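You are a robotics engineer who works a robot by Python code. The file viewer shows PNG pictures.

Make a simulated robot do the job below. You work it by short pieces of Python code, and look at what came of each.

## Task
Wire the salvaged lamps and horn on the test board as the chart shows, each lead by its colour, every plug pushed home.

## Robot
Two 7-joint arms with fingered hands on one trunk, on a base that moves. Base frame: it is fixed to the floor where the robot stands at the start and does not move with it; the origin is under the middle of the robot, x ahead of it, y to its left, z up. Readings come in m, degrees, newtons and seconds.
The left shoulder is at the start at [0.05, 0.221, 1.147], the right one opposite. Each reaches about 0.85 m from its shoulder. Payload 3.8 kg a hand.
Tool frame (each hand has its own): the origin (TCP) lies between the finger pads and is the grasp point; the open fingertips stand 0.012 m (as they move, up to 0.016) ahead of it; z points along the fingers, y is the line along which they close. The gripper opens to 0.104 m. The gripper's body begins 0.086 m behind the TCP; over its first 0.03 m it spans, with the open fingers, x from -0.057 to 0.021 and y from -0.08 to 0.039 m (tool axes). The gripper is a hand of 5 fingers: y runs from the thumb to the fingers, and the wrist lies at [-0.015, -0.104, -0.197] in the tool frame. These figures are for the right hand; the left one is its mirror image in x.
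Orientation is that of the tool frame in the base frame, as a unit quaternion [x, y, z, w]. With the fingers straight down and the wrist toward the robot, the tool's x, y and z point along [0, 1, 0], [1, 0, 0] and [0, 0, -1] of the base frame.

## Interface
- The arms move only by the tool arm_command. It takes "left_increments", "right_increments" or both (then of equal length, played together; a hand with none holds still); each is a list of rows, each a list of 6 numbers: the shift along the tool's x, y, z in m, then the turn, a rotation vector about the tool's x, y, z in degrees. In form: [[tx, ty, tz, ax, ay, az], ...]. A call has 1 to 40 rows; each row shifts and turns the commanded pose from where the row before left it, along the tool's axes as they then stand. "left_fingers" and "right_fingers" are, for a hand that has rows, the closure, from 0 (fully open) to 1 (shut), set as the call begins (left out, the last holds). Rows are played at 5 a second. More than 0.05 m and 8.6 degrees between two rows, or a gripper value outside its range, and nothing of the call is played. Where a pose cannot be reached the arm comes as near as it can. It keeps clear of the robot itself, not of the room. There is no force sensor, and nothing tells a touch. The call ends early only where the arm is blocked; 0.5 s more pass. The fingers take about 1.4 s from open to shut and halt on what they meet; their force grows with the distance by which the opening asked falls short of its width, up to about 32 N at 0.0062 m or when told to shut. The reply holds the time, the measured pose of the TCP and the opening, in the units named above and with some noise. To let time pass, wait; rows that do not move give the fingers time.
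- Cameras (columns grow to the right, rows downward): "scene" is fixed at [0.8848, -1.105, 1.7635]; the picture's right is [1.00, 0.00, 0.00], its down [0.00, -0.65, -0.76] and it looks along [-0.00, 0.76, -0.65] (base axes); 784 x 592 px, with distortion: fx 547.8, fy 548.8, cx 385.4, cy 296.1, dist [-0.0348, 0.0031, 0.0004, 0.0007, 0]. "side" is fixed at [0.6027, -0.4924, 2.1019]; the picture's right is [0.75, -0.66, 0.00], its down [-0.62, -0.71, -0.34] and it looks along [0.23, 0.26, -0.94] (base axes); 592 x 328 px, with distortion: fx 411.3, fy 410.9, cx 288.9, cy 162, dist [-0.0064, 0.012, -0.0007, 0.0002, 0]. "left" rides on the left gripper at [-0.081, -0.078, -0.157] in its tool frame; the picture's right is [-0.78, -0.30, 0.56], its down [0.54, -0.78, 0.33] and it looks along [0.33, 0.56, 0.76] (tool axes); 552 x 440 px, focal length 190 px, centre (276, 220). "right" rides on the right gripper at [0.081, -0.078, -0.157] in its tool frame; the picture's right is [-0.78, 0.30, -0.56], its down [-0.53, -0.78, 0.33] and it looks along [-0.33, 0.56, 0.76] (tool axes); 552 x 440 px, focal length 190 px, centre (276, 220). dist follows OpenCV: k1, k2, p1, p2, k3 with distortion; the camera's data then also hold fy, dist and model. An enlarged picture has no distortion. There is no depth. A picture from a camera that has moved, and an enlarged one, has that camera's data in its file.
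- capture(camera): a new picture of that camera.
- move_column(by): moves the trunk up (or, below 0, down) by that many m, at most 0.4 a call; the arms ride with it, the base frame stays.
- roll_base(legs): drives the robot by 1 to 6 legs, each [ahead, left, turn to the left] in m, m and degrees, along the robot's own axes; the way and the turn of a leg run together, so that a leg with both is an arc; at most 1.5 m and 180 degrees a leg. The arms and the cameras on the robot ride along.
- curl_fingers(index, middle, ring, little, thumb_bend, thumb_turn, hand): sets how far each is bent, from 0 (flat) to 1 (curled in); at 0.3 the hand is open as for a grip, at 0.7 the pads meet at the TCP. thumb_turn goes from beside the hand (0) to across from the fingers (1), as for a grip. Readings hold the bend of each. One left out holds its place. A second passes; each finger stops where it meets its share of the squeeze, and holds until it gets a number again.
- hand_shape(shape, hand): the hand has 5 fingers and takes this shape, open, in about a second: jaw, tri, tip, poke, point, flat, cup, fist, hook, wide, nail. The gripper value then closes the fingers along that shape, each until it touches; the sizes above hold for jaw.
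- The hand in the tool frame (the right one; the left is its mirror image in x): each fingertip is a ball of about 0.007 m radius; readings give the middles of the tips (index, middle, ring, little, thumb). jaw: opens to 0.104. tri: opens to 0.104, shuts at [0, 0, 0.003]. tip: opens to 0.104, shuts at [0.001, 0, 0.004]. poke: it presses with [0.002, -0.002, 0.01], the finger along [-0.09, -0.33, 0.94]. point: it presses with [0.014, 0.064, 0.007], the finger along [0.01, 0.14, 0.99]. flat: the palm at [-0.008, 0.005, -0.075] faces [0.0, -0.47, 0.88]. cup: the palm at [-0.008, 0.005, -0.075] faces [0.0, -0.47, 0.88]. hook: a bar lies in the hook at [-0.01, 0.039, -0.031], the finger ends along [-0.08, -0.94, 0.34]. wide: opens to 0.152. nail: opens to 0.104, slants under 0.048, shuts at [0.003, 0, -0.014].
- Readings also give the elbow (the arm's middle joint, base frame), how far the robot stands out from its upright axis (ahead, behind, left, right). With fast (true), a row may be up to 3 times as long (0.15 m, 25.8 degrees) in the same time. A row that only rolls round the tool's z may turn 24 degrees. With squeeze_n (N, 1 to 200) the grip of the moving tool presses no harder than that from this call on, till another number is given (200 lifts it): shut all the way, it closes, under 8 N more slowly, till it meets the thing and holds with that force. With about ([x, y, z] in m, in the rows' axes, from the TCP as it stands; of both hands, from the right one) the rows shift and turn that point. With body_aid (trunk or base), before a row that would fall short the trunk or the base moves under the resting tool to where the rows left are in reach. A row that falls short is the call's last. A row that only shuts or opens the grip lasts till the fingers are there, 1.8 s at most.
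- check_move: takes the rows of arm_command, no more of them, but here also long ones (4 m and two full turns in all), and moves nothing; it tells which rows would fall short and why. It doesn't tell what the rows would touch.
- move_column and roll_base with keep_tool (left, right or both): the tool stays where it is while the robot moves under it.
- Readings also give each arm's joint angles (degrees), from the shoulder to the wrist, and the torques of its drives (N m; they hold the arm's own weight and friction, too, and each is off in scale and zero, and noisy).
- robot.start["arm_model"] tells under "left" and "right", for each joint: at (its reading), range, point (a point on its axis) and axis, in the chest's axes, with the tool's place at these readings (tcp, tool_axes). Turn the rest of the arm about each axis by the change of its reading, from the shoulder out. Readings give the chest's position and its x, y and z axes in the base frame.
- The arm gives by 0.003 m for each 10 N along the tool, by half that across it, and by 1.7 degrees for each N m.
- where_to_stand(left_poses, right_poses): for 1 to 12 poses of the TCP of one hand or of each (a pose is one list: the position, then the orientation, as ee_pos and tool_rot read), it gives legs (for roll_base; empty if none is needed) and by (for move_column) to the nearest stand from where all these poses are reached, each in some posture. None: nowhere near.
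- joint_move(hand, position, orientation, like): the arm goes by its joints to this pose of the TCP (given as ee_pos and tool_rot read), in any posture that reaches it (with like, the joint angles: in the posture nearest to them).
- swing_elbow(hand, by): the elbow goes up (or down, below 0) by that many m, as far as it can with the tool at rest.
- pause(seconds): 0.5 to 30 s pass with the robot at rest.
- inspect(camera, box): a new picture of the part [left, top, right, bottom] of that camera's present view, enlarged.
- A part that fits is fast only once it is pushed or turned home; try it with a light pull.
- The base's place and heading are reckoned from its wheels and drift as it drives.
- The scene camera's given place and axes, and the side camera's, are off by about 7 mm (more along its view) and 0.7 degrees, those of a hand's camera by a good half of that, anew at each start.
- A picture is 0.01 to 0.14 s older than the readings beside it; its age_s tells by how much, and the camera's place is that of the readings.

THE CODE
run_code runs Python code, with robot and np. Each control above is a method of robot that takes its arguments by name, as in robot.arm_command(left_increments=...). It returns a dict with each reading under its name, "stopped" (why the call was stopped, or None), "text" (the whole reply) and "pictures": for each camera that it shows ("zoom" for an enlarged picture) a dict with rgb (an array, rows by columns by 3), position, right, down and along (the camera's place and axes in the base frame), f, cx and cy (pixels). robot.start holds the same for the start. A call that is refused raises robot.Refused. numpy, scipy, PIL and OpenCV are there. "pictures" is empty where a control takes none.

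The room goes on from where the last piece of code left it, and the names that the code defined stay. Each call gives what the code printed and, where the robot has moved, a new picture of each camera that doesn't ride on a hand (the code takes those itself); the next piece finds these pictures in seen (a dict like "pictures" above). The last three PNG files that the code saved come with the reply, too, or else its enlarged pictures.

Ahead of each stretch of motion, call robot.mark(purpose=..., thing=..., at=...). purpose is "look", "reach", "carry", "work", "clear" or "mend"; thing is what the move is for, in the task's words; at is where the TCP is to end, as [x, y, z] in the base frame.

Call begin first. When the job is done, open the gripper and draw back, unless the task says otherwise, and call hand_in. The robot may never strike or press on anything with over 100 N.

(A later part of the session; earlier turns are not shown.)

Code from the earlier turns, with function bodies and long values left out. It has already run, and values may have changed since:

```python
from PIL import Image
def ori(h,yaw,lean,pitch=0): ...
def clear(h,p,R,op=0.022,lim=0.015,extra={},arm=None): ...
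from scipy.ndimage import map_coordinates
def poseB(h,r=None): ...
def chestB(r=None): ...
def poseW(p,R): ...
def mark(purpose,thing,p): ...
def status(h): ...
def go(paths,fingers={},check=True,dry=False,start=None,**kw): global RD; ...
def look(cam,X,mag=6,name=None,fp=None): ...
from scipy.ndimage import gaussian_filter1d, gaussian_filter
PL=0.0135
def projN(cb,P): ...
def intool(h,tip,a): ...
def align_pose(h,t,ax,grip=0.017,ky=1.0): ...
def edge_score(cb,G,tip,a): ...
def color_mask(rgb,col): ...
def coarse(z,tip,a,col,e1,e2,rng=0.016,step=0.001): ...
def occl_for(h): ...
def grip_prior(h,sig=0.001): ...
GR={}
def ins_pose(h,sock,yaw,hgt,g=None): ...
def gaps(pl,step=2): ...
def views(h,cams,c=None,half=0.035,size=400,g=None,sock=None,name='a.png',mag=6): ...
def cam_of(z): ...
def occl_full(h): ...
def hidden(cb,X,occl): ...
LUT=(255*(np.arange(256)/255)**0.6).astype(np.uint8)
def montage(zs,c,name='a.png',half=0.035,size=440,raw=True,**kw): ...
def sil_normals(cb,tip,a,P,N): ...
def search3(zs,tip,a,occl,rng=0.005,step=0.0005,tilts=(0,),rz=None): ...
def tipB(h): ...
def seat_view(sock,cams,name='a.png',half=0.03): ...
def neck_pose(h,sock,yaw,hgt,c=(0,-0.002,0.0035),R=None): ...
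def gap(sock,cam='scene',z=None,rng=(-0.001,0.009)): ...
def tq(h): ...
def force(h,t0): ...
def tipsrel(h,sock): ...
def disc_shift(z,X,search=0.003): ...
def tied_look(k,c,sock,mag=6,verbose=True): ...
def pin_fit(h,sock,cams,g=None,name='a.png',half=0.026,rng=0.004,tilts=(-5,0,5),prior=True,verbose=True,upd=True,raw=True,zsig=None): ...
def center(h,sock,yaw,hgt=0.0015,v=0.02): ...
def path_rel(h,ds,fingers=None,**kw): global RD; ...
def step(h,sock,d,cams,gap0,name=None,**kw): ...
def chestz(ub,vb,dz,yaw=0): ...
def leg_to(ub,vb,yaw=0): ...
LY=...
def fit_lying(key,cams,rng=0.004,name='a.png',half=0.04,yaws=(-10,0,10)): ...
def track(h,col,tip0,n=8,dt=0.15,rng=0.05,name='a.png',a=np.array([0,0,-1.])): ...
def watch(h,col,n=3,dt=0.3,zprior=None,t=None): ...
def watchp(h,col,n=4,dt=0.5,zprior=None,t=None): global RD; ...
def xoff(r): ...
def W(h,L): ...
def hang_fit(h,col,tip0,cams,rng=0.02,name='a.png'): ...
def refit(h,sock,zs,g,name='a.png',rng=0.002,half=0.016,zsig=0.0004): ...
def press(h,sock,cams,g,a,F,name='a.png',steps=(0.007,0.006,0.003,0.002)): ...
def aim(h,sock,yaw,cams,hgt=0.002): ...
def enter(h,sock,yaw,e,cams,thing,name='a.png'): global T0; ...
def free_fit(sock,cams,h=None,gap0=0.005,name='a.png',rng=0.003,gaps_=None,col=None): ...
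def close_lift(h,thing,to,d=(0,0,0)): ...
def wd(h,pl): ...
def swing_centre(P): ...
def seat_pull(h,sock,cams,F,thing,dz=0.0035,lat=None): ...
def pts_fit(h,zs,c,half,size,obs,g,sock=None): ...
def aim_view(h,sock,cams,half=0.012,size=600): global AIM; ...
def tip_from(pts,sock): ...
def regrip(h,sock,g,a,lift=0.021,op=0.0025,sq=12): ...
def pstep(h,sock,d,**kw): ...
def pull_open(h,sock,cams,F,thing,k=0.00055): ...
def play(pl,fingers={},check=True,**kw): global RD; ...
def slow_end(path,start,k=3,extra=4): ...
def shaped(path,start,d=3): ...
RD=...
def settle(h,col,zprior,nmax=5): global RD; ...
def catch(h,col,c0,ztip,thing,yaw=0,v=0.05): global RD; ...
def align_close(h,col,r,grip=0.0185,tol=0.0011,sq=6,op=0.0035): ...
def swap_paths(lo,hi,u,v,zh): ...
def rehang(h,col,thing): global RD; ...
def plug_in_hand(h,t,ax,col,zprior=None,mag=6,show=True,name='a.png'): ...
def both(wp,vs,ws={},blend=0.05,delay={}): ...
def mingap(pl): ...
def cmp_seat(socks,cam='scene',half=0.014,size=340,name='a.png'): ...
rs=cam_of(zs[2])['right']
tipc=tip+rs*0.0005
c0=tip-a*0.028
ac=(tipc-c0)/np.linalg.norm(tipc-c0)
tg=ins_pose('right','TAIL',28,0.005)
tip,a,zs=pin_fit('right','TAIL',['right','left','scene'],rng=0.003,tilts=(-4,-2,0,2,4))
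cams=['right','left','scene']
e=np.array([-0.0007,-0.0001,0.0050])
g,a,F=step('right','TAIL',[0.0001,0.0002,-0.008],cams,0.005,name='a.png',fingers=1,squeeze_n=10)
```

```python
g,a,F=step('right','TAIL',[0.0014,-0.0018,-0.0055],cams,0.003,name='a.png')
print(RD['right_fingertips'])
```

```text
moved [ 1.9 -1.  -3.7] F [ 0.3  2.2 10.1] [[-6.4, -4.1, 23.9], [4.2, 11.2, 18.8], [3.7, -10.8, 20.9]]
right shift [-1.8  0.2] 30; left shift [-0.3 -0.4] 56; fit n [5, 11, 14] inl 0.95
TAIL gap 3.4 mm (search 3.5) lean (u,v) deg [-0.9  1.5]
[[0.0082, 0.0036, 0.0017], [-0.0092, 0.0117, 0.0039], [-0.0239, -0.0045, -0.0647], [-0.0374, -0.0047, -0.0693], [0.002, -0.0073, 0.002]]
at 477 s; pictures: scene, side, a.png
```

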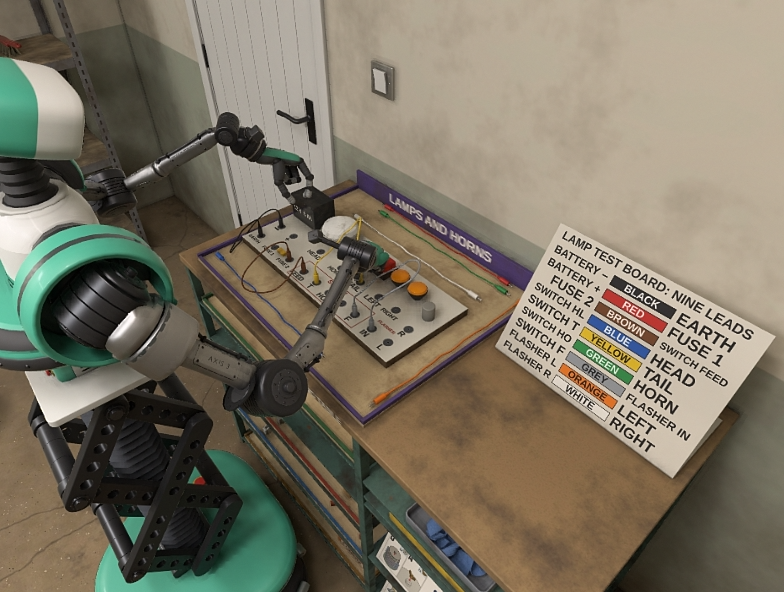

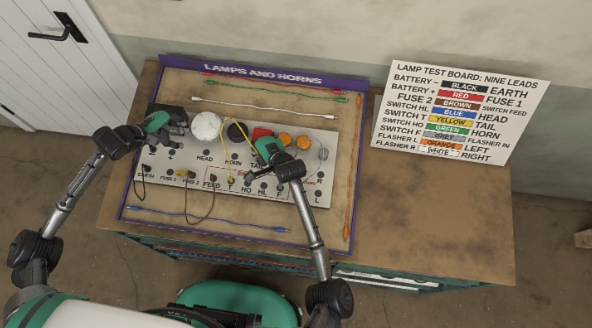

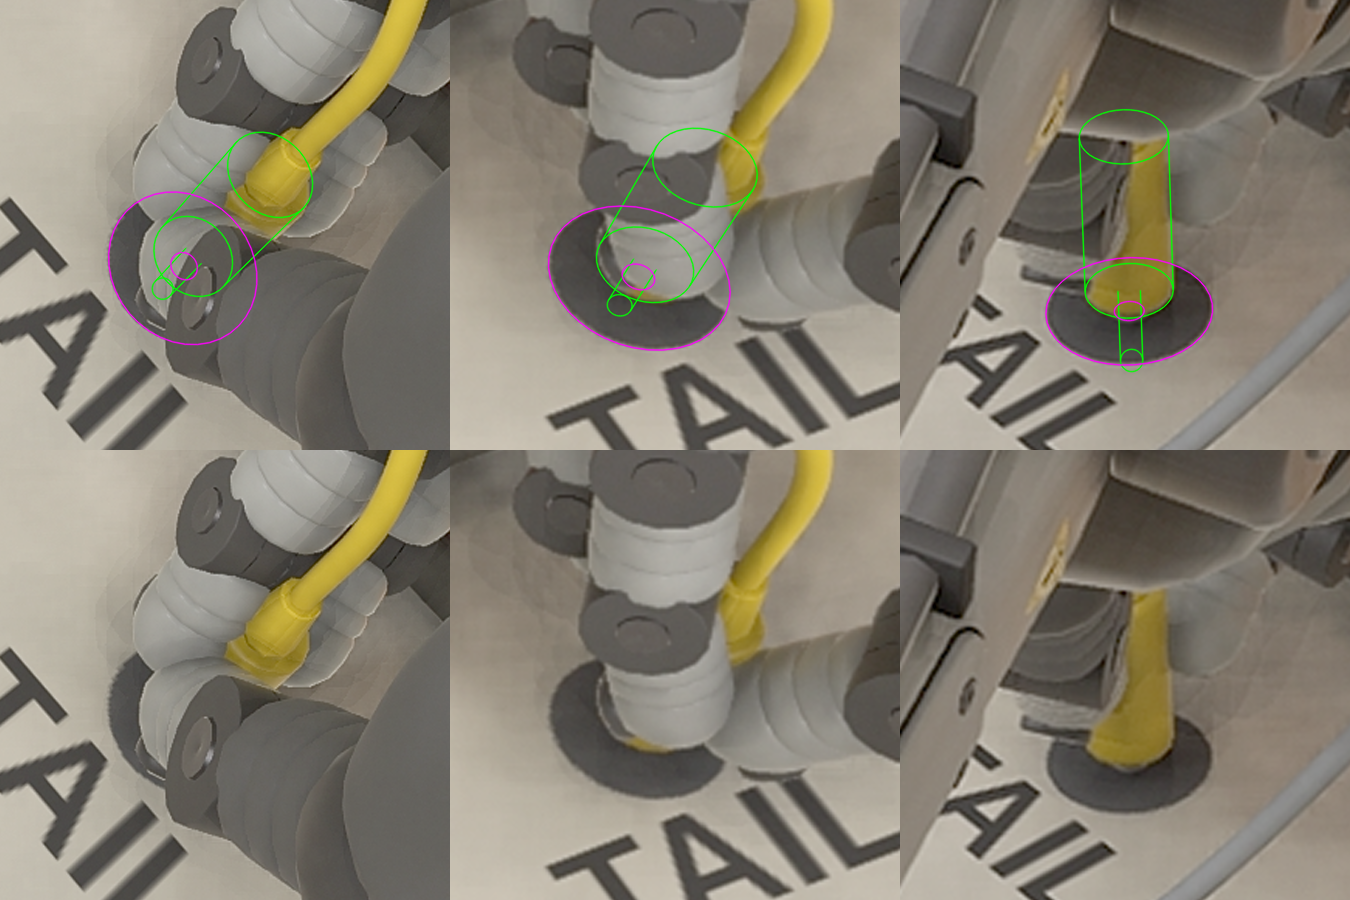

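```python
g,a,F=step('right','TAIL',[0.0003,0.0006,-0.0055],cams,0.001,name='a.png')
print(RD['right_fingertips'])
```

```text
moved [-0.4 -0.8 -2.9] F [ 2.  -2.4 11.7] [[-6.8, -4.9, 21.0], [3.8, 10.4, 15.9], [1.8, -11.6, 18.5]]
left shift [-0.1 -0.7] 49; fit n [3, 3, 8] inl 0.96
TAIL gap -0.7 mm (search -0.5) lean (u,v) deg [1.9 1.4]
[[0.0082, 0.0036, 0.0017], [-0.0092, 0.0117, 0.0039], [-0.0239, -0.0045, -0.0647], [-0.0374, -0.0047, -0.0693], [0.0034, -0.0065, 0.0019]]
at 478 s; pictures: scene, side, a.png
```

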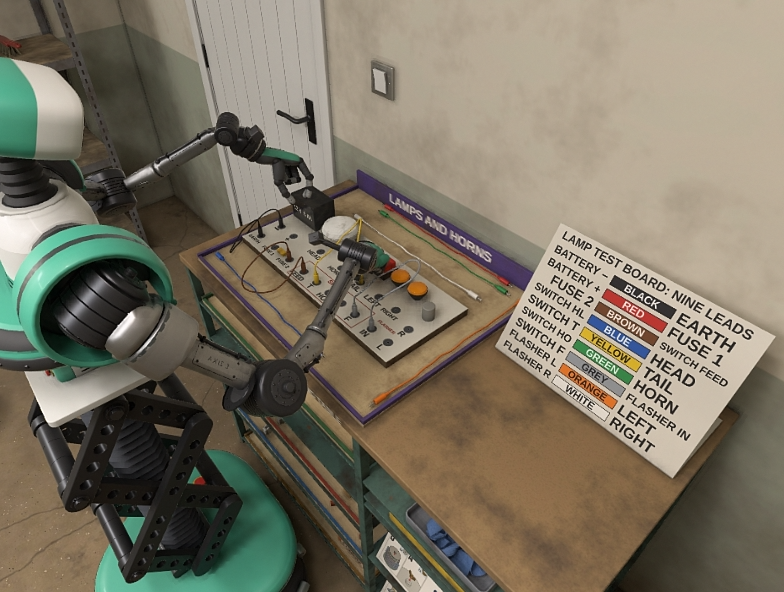

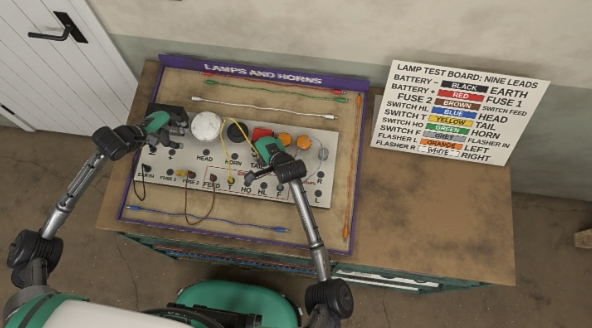

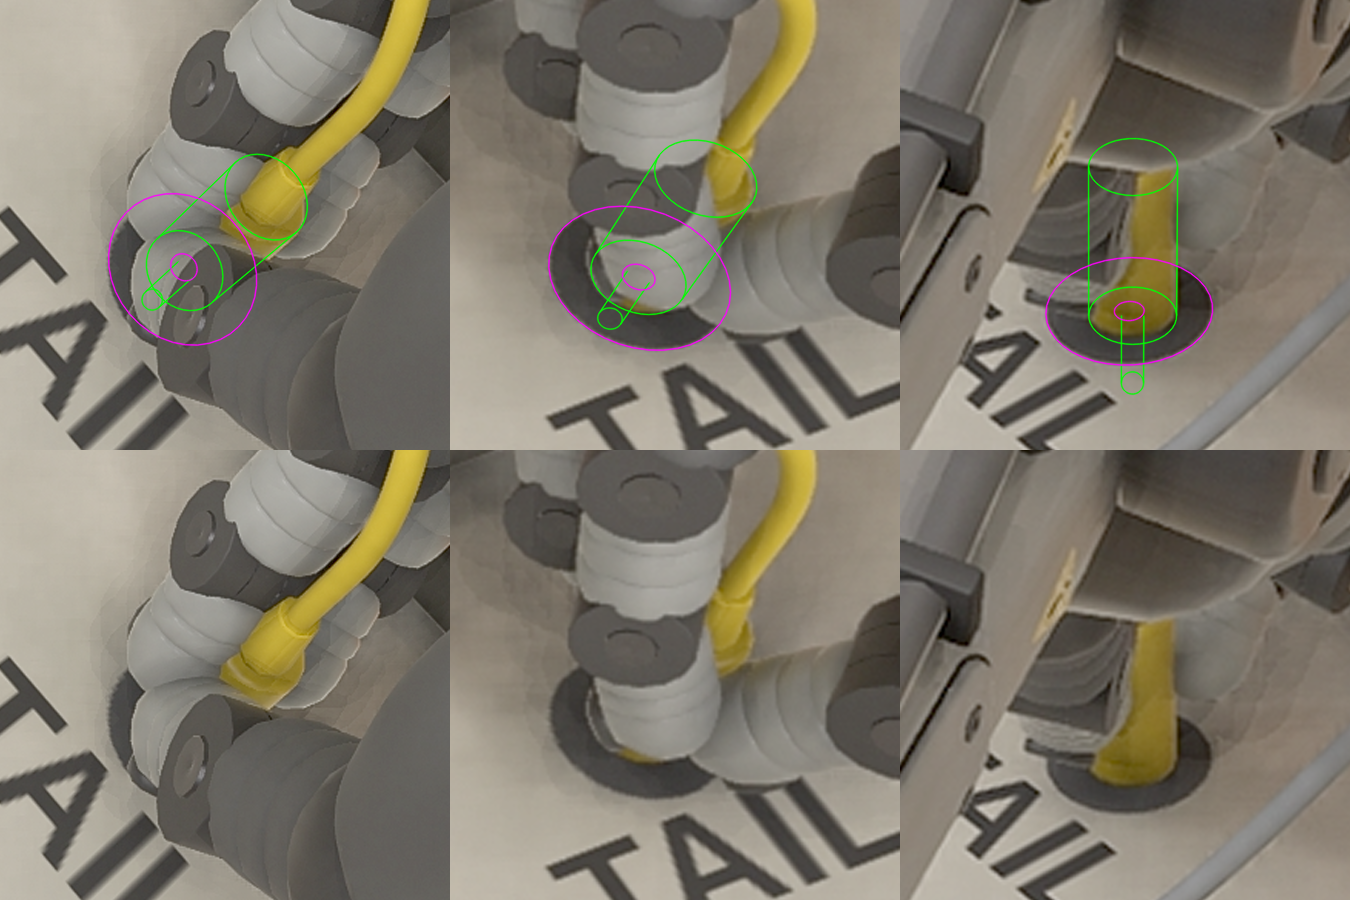

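```python
F=pstep('right','TAIL',[0.0006,-0.0006,-0.0022]); cmp_seat(['TAIL','T','IN'],size=400)
```

```text
cmd [ 0.6 -0.6 -2.2] moved [ 0.1  0.2 -2.4] F [ 1.1 -1.7 12.8] [[-6.7, -4.8, 18.6], [3.9, 10.5, 13.5], [1.9, -11.5, 16.1]] [ 0.0036  0.0117 -0.0065]
at 479 s; pictures: scene, side, a.png
```

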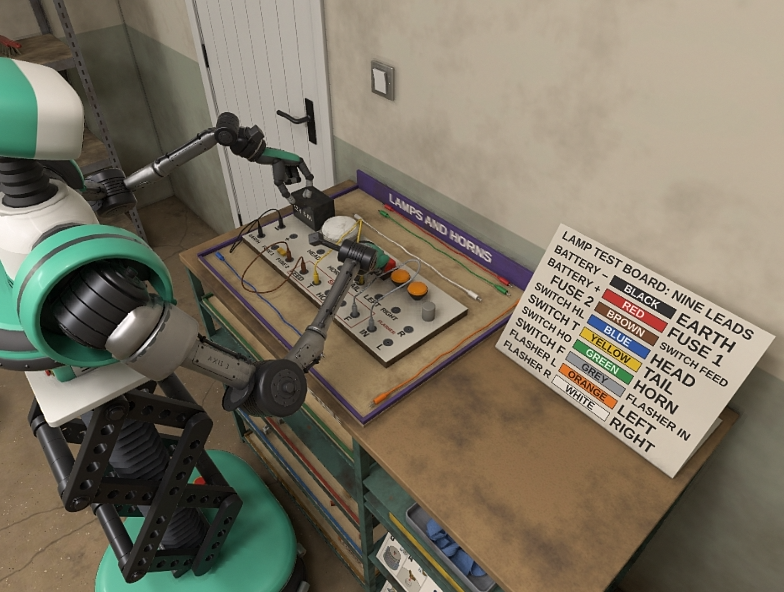

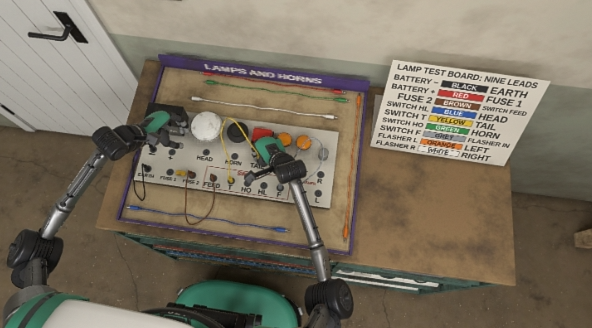

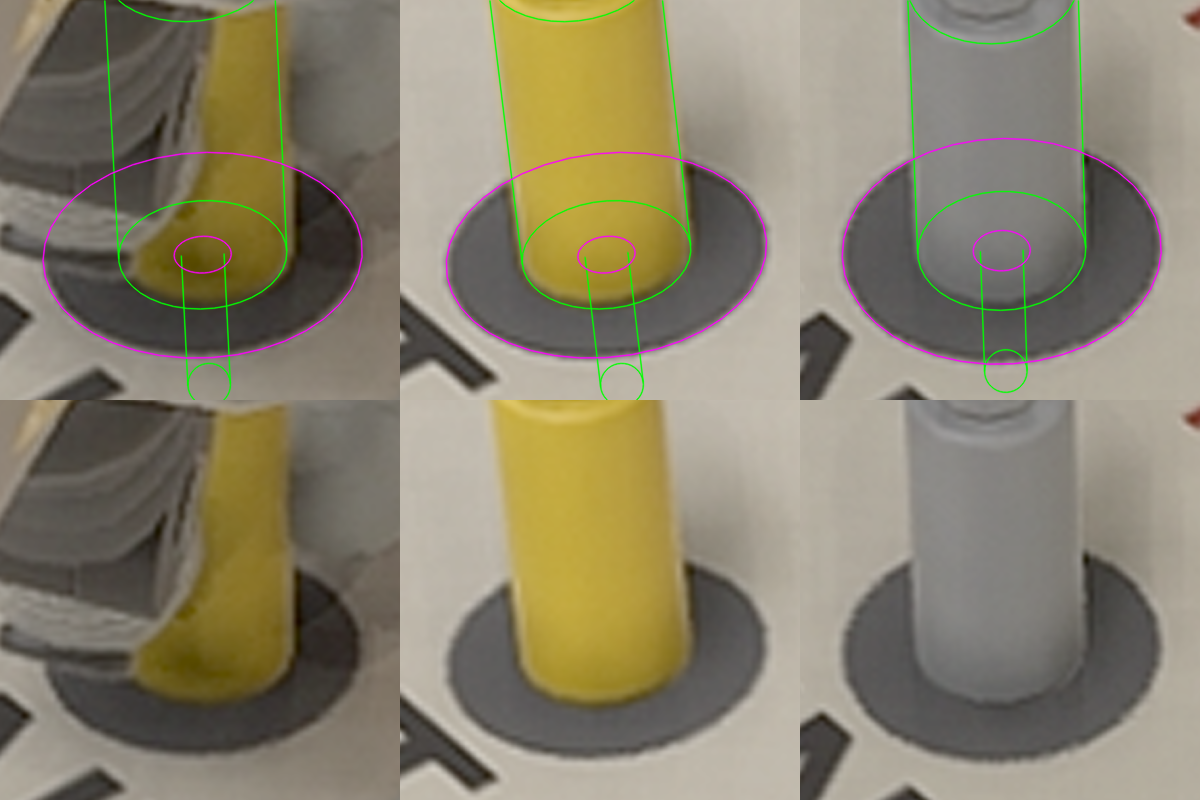

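```python
g,a=pull_open('right','TAIL',cams,F,'yellow lead plug in TAIL',k=0.00055)
```

```text
pull [-0.7  4.2  1.1] [[-8.5, -6.2, 19.3], [2.2, 10.2, 14.6], [0.4, -11.8, 17.6]]
pull [-1.6  3.4 -1.5] [[-7.3, -5.9, 19.5], [0.9, 10.0, 14.6], [0.7, -11.9, 18.2]]
0.0284
right shift [-1.  -1.8] 69; left shift [-0.1 -0.3] 58; fit n [18, 24, 7] inl 1.00
TAIL gap -0.5 mm (search -0.5) lean (u,v) deg [ 0.4 -0.1]
at 481 s; pictures: scene, side, a.png
```

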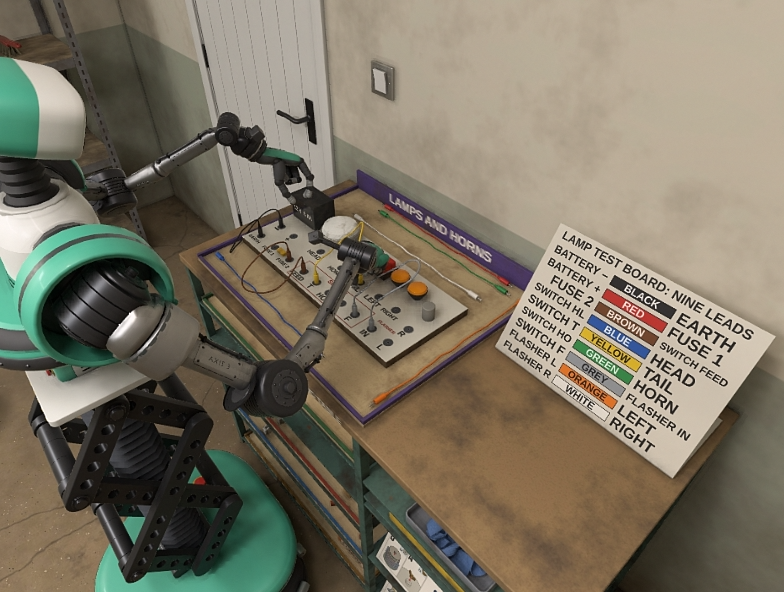

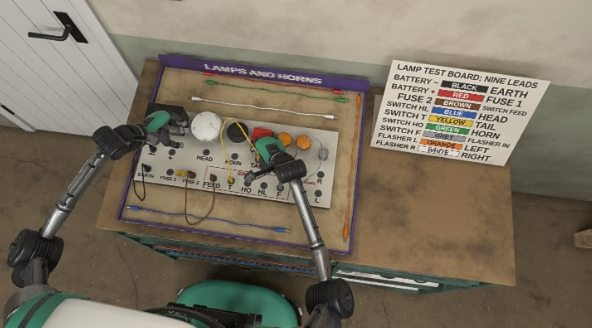

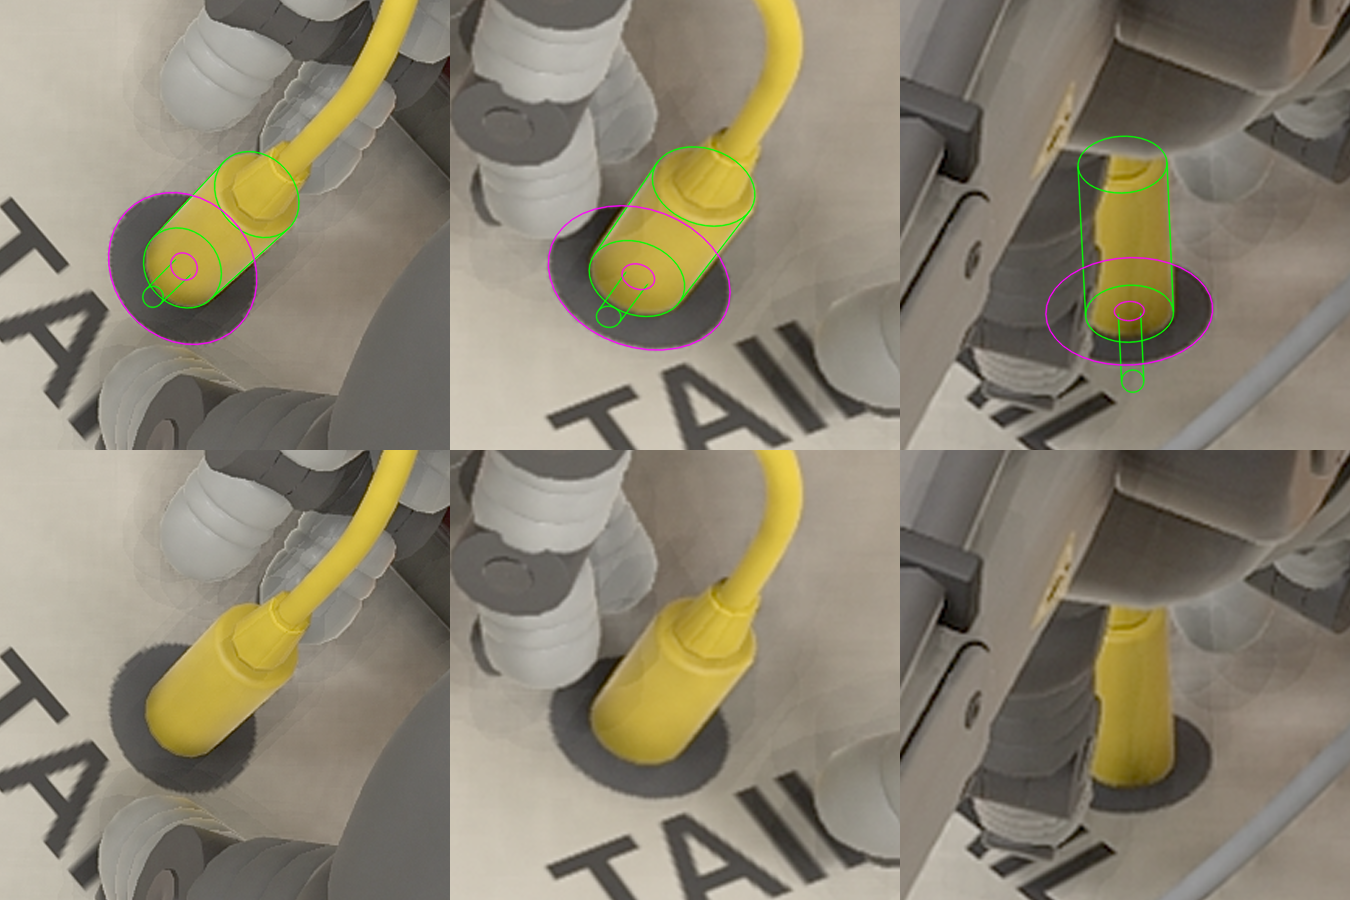

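```python
print({k:v for k,v in LY.items()})
print(chestB()[0], wd('left',[])[0], wd('right',[])[0])
for nm,c in (('a.png',[0.54,0.34,0.9]),('b.png',[0.12,0.33,0.9])):
    c=np.array(c); montage([look(k,c,6) for k in ('scene','side')],c,name=nm,half=0.07,size=600,raw=False)
z=look('side',[0.3,0.12,1.0],2.5); Image.fromarray(LUT[z['rgb']]).resize((1184,656)).save('c.png')
```

```text
{'brownR': (array([ 0.5708, -0.1023,  0.9003]), array([ 0.9999, -0.0062,  0.0094])), 'greyR': (array([ 0.543 , -0.1325,  0.8993]), array([1., 0., 0.])), 'blueR': (array([ 0.4557, -0.1218,  0.9011]), array([0.9997, 0.0119, 0.0215])), 'yellowR': (array([0.5899, 0.2362, 0.9012]), array([ 0.9989, -0.0133,  0.0447])), 'whiteR': (array([0.5565, 0.2658, 0.9008]), array([0.9998, 0.0123, 0.0152]))}
[ 0.2617 -0.5092  1.2817] [ 0.0408 -0.4688  1.2806] [ 0.483  -0.4703  1.2806]
at 481 s; pictures: a.png, b.png, c.png
```

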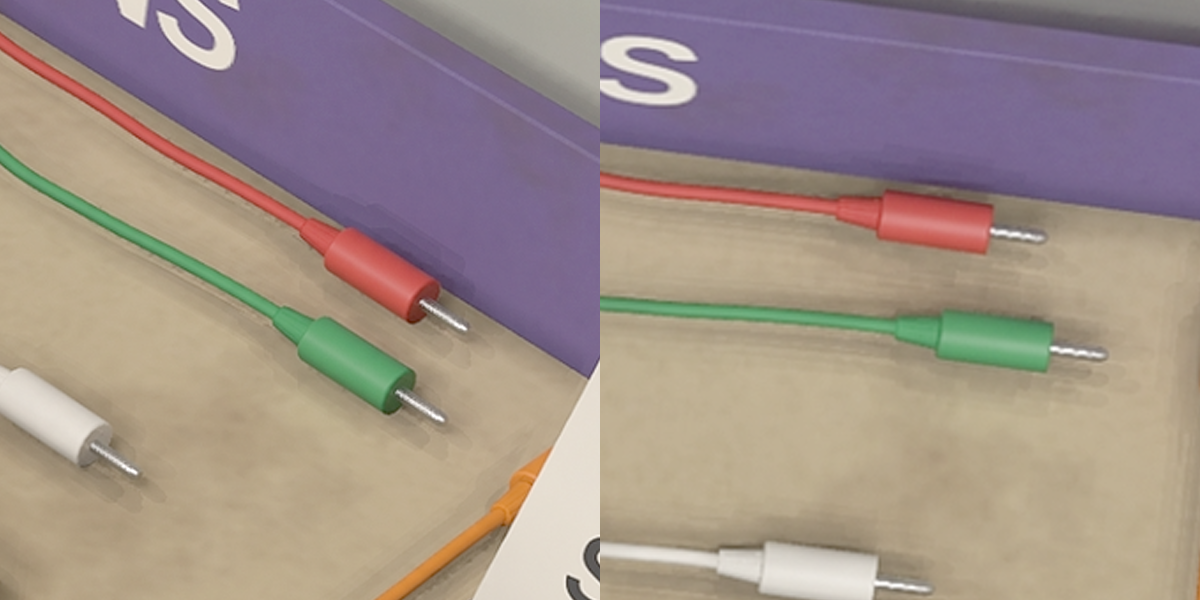

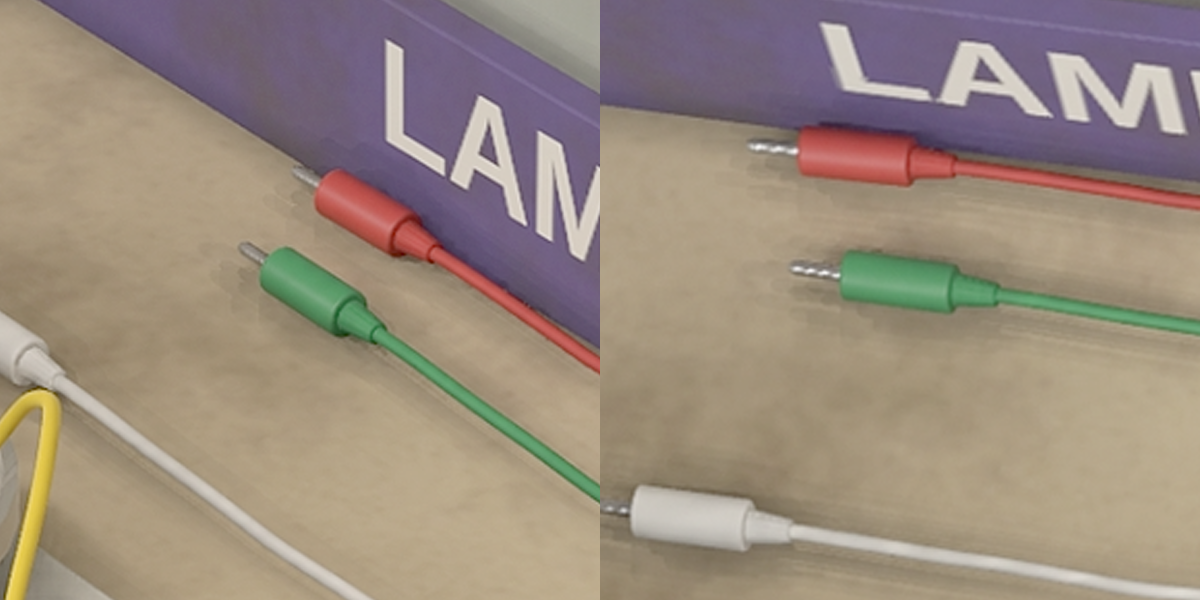

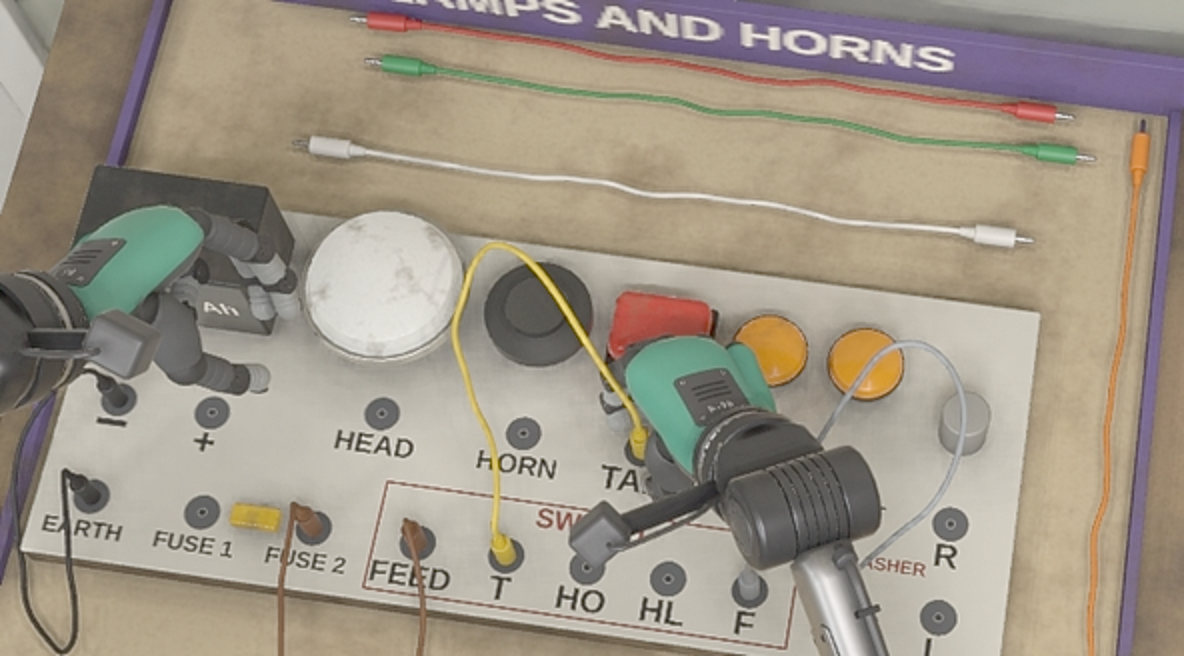

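```python
import types
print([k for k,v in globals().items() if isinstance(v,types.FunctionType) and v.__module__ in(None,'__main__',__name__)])
LY['greenR']=(np.array([.5871,.3333,.9]),np.array([1.,0,0])); LY['redR']=(np.array([.5708,.3586,.9]),np.array([1.,0,0]))
LY['greenL']=(np.array([.0936,.334,.9]),np.array([-1.,0,0])); LY['redL']=(np.array([.0769,.3629,.9]),np.array([-1.,0,0]))
for k,n in (('greenR','a.png'),('redR',None),('greenL','b.png'),('redL','c.png')):
    LY[k]=fit_lying(k,['scene','side']+(['left'] if k[-1]=='L' else []),name=n)
```

```text
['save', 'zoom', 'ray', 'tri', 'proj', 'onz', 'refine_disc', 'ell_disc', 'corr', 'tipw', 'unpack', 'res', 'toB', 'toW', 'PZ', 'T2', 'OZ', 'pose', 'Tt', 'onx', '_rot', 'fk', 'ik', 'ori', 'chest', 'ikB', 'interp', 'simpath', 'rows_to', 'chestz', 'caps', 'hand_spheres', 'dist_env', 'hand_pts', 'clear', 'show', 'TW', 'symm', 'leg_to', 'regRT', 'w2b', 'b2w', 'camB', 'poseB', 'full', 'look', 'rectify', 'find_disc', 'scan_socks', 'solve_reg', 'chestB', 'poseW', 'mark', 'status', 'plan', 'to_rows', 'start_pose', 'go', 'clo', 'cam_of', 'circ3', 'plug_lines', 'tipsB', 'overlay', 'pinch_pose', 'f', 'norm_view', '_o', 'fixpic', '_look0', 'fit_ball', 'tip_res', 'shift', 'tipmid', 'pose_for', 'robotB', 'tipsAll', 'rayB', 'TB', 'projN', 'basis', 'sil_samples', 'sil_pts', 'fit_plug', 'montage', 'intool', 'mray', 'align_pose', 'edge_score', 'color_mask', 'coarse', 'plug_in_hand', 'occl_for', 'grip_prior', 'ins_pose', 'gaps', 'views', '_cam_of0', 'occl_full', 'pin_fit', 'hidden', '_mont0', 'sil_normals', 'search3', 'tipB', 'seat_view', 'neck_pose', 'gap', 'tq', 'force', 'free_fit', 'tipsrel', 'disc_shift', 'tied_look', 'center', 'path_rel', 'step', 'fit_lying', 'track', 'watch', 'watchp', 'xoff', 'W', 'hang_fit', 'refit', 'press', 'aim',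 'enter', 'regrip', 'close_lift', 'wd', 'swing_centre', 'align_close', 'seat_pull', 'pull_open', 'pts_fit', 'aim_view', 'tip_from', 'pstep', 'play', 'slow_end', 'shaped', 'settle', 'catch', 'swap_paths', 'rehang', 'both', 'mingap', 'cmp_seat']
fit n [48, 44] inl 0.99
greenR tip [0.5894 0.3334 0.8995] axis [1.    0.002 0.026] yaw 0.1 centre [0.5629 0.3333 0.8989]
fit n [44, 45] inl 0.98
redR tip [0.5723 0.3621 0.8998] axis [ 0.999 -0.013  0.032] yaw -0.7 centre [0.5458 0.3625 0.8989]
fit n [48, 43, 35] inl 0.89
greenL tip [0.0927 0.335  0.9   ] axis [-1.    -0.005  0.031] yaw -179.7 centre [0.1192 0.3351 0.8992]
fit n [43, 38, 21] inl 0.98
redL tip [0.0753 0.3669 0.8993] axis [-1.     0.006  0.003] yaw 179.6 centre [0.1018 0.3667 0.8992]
at 481 s; pictures: a.png, b.png, c.png
```

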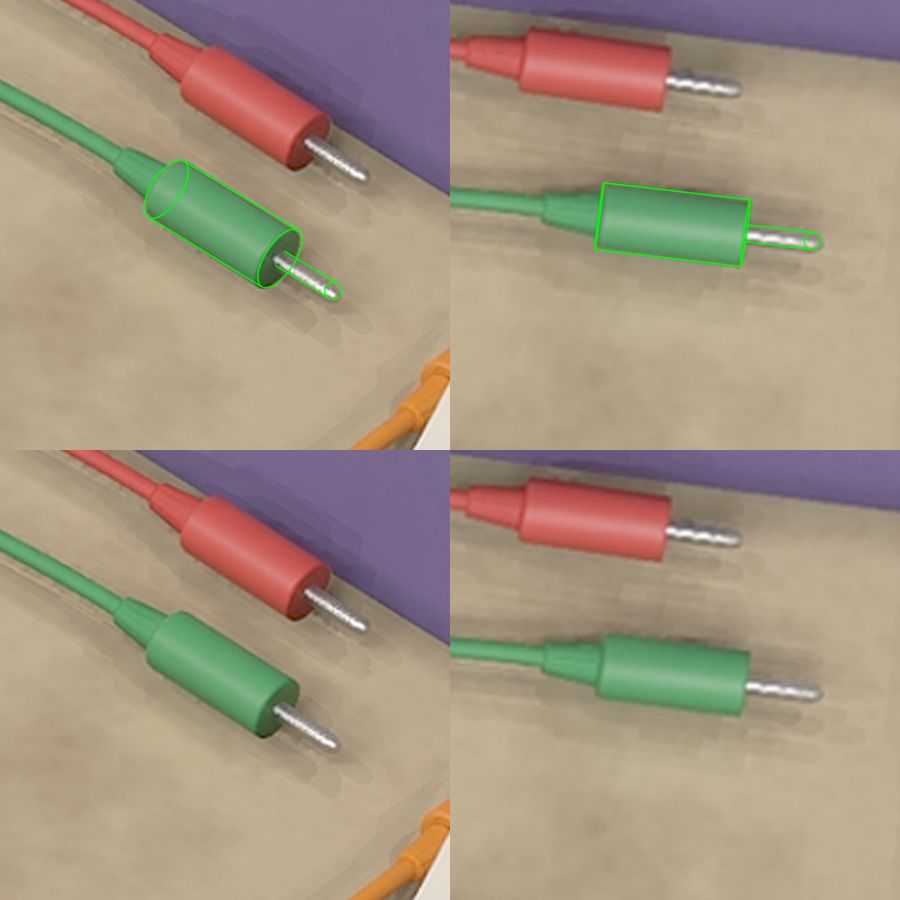

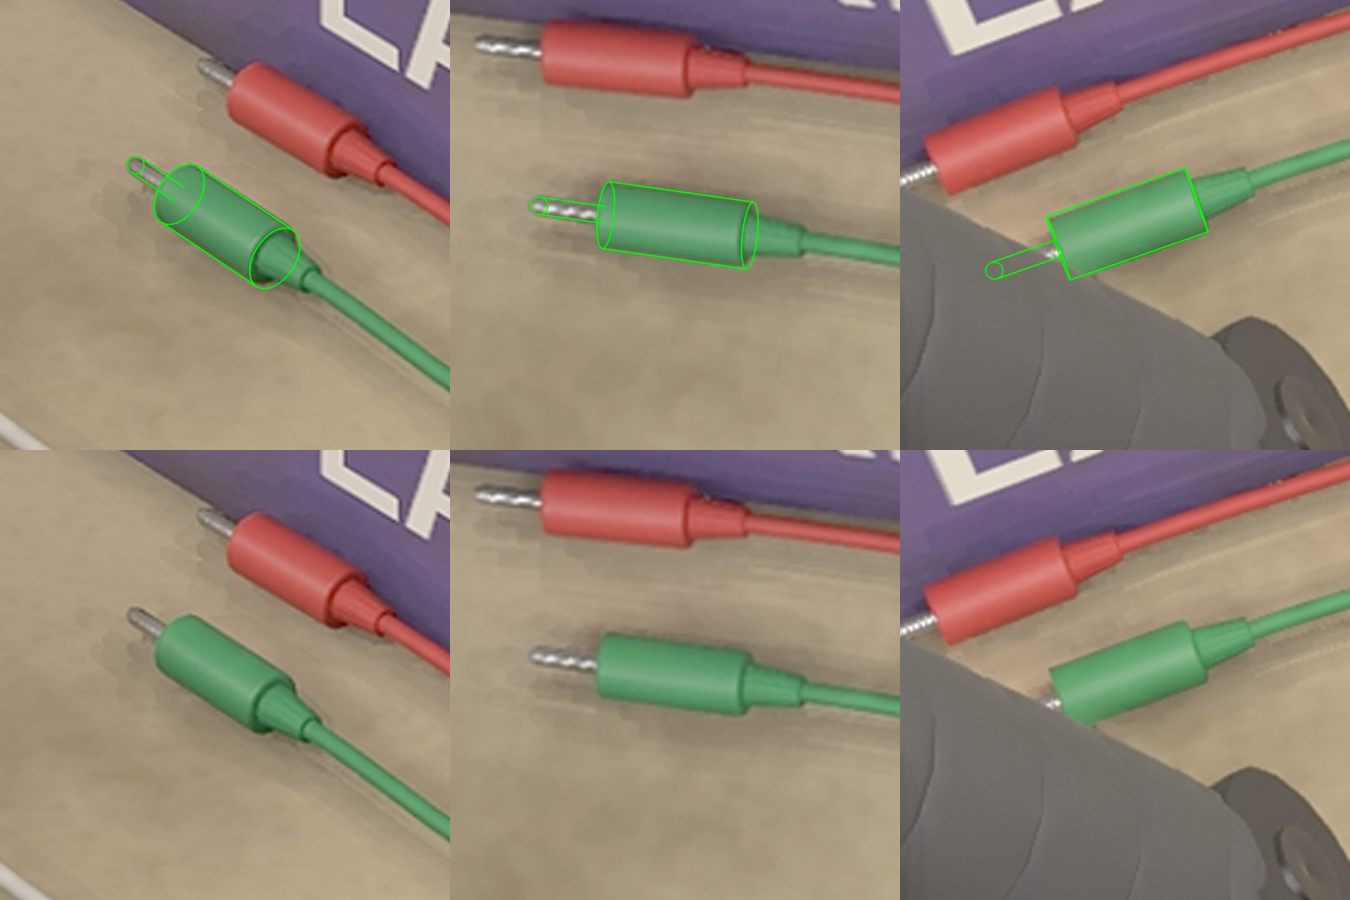

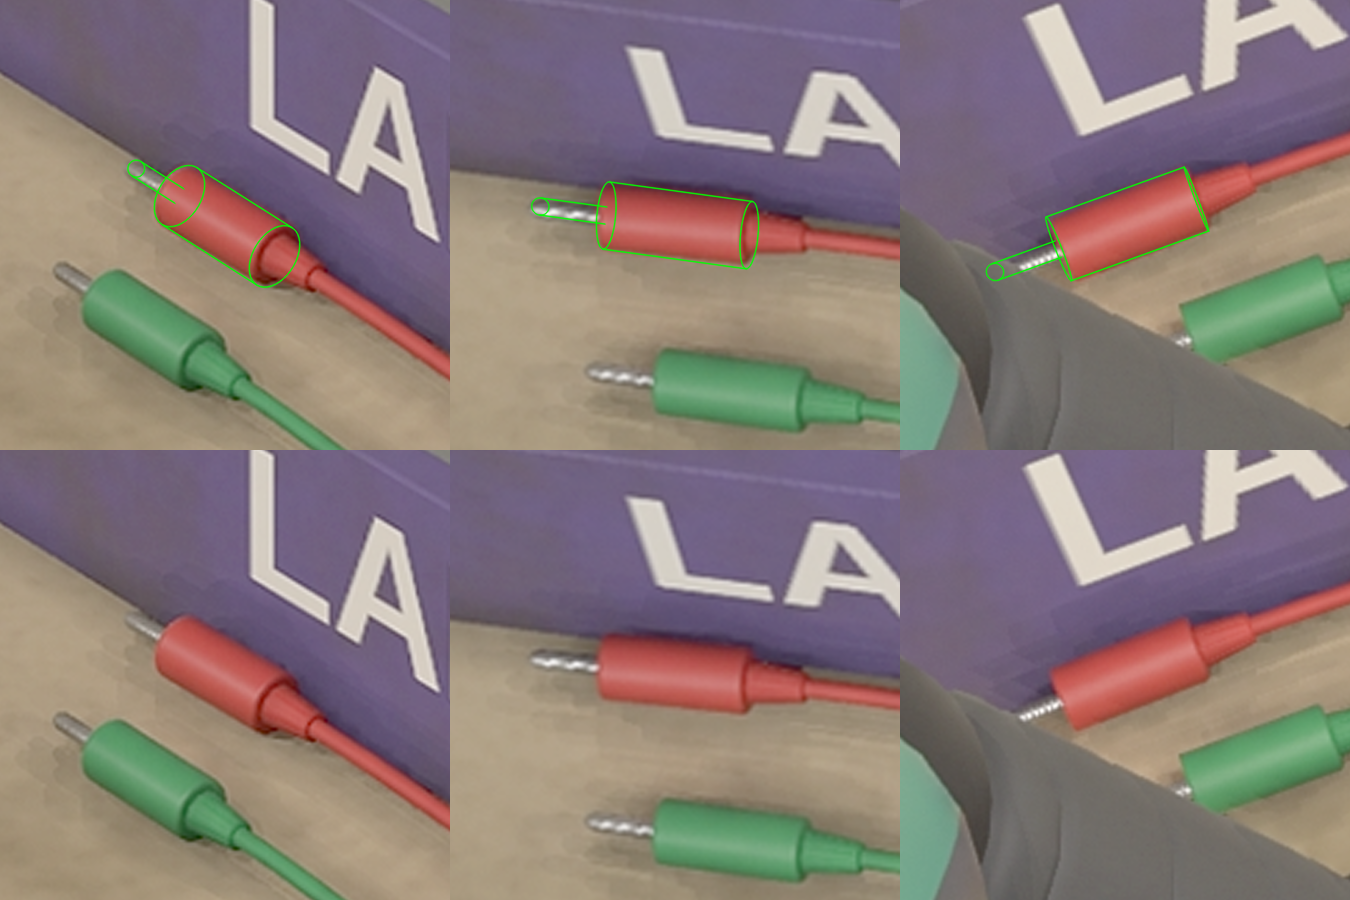

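```python
def wall_scan(u0):
    out={}
    for k in ('scene','side'):
        z=look(k,[u0,0.375,0.92],6); cb=cam_of(z); im=z['rgb'].astype(float)
        vs=np.arange(0.355,0.47,0.0002); prof=0
        for du in np.linspace(-0.008,0.008,9):
            uv=projN(cb,np.c_[np.full(len(vs),u0+du),vs,np.full(len(vs),0.8933)])-0.5
            prof=prof+np.array([map_coordinates(im[...,c],[uv[:,1],uv[:,0]],order=1,mode='nearest') for c in range(3)]).T/9
        pur=prof[:,2]-prof[:,1]; d=np.gradient(gaussian_filter1d(pur,2))
        foot=vs[np.argmax(d)]; top=vs[np.argmin(d)]; o=cb['position']
        br=np.gradient(gaussian_filter1d(prof.sum(1),2)); m=(vs>foot+0.01)&(vs<top-0.001); 
        zt=lambda vv,vw:0.8933+(o[2]-0.8933)*(vv-vw)/(vv-o[1])
        out[k]=(foot,top,o); print(u0,k,'foot v %.4f'%foot,'top edge floor-projected %.4f'%top)
    (f1,t1,o1),(f2,t2,o2)=out['scene'],out['side']
    A=np.array([[o1[2]-0.8933,t1-o1[1]],[o2[2]-0.8933,t2-o2[1]]]); b=np.array([(o1[2]-0.8933)*t1,(o2[2]-0.8933)*t2]); x=np.linalg.solve(A,b); print('  top back edge v %.4f z %.4f'%(x[0],x[1]+0.8933))
for u0 in (0.04,0.59): wall_scan(u0)
for h,key in (('right','greenR'),('left','greenL'),('right','redR'),('left','redL')):
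    c=LY[key][0]-LY[key][1]*0.0265
    for pitch in (0,8):
        pp,qq=poseW(np.r_[c[:2],0.905],ori(h,0,0,pitch))
        r=robot.where_to_stand(**{h+'_poses':[pp+qq]}); print(key,pitch,{k:r[k] for k in r if k in('legs','by')},r['text'][:200])
```

```text
0.04 scene foot v 0.3756 top edge floor-projected 0.4510
0.04 side foot v 0.3754 top edge floor-projected 0.4146
  top back edge v 0.3681 z 0.9674
0.59 scene foot v 0.3754 top edge floor-projected 0.4066
0.59 side foot v 0.3754 top edge floor-projected 0.4222
  top back edge v 0.4450 z 0.8574
greenR 0 {'legs': [[0.0, -0.15, 0.0], [0.0, 0.0, 60.0]], 'by': -0.2} legs: [[0.0, -0.15, 0.0], [0.0, 0.0, 60.0]]
by: -0.2
greenR 8 {'legs': [[0.0, -0.15, 0.0], [0.0, 0.0, 30.0]], 'by': -0.3} legs: [[0.0, -0.15, 0.0], [0.0, 0.0, 30.0]]
by: -0.3
greenL 0 {'legs': [[0.0, -0.075, 0.0], [0.0, 0.0, -30.0]], 'by': -0.3} legs: [[0.0, -0.075, 0.0], [0.0, 0.0, -30.0]]
by: -0.3
greenL 8 {'legs': [[0.0, -0.075, 0.0], [0.0, 0.0, -30.0]], 'by': -0.3} legs: [[0.0, -0.075, 0.0], [0.0, 0.0, -30.0]]
by: -0.3
redR 0 {'legs': [[0.0, -0.225, 0.0], [0.0, 0.0, 60.0]], 'by': -0.2} legs: [[0.0, -0.225, 0.0], [0.0, 0.0, 60.0]]
by: -0.2
redR 8 {'legs': [[0.0, -0.15, 0.0], [0.0, 0.0, 60.0]], 'by': -0.2} legs: [[0.0, -0.15, 0.0], [0.0, 0.0, 60.0]]
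by: -0.2
redL 0 {'legs': [[0.0, -0.075, 0.0], [0.0, 0.0, -30.0]], 'by': -0.3} legs: [[0.0, -0.075, 0.0], [0.0, 0.0, -30.0]]
by: -0.3
redL 8 {'legs': [[0.0, -0.075, 0.0], [0.0, 0.0, -30.0]], 'by': -0.3} legs: [[0.0, -0.075, 0.0], [0.0, 0.0, -30.0]]
by: -0.3
at 481 s; pictures: scene, side, 1600_zoom.png, 1601_zoom.png, 1602_zoom.png
```

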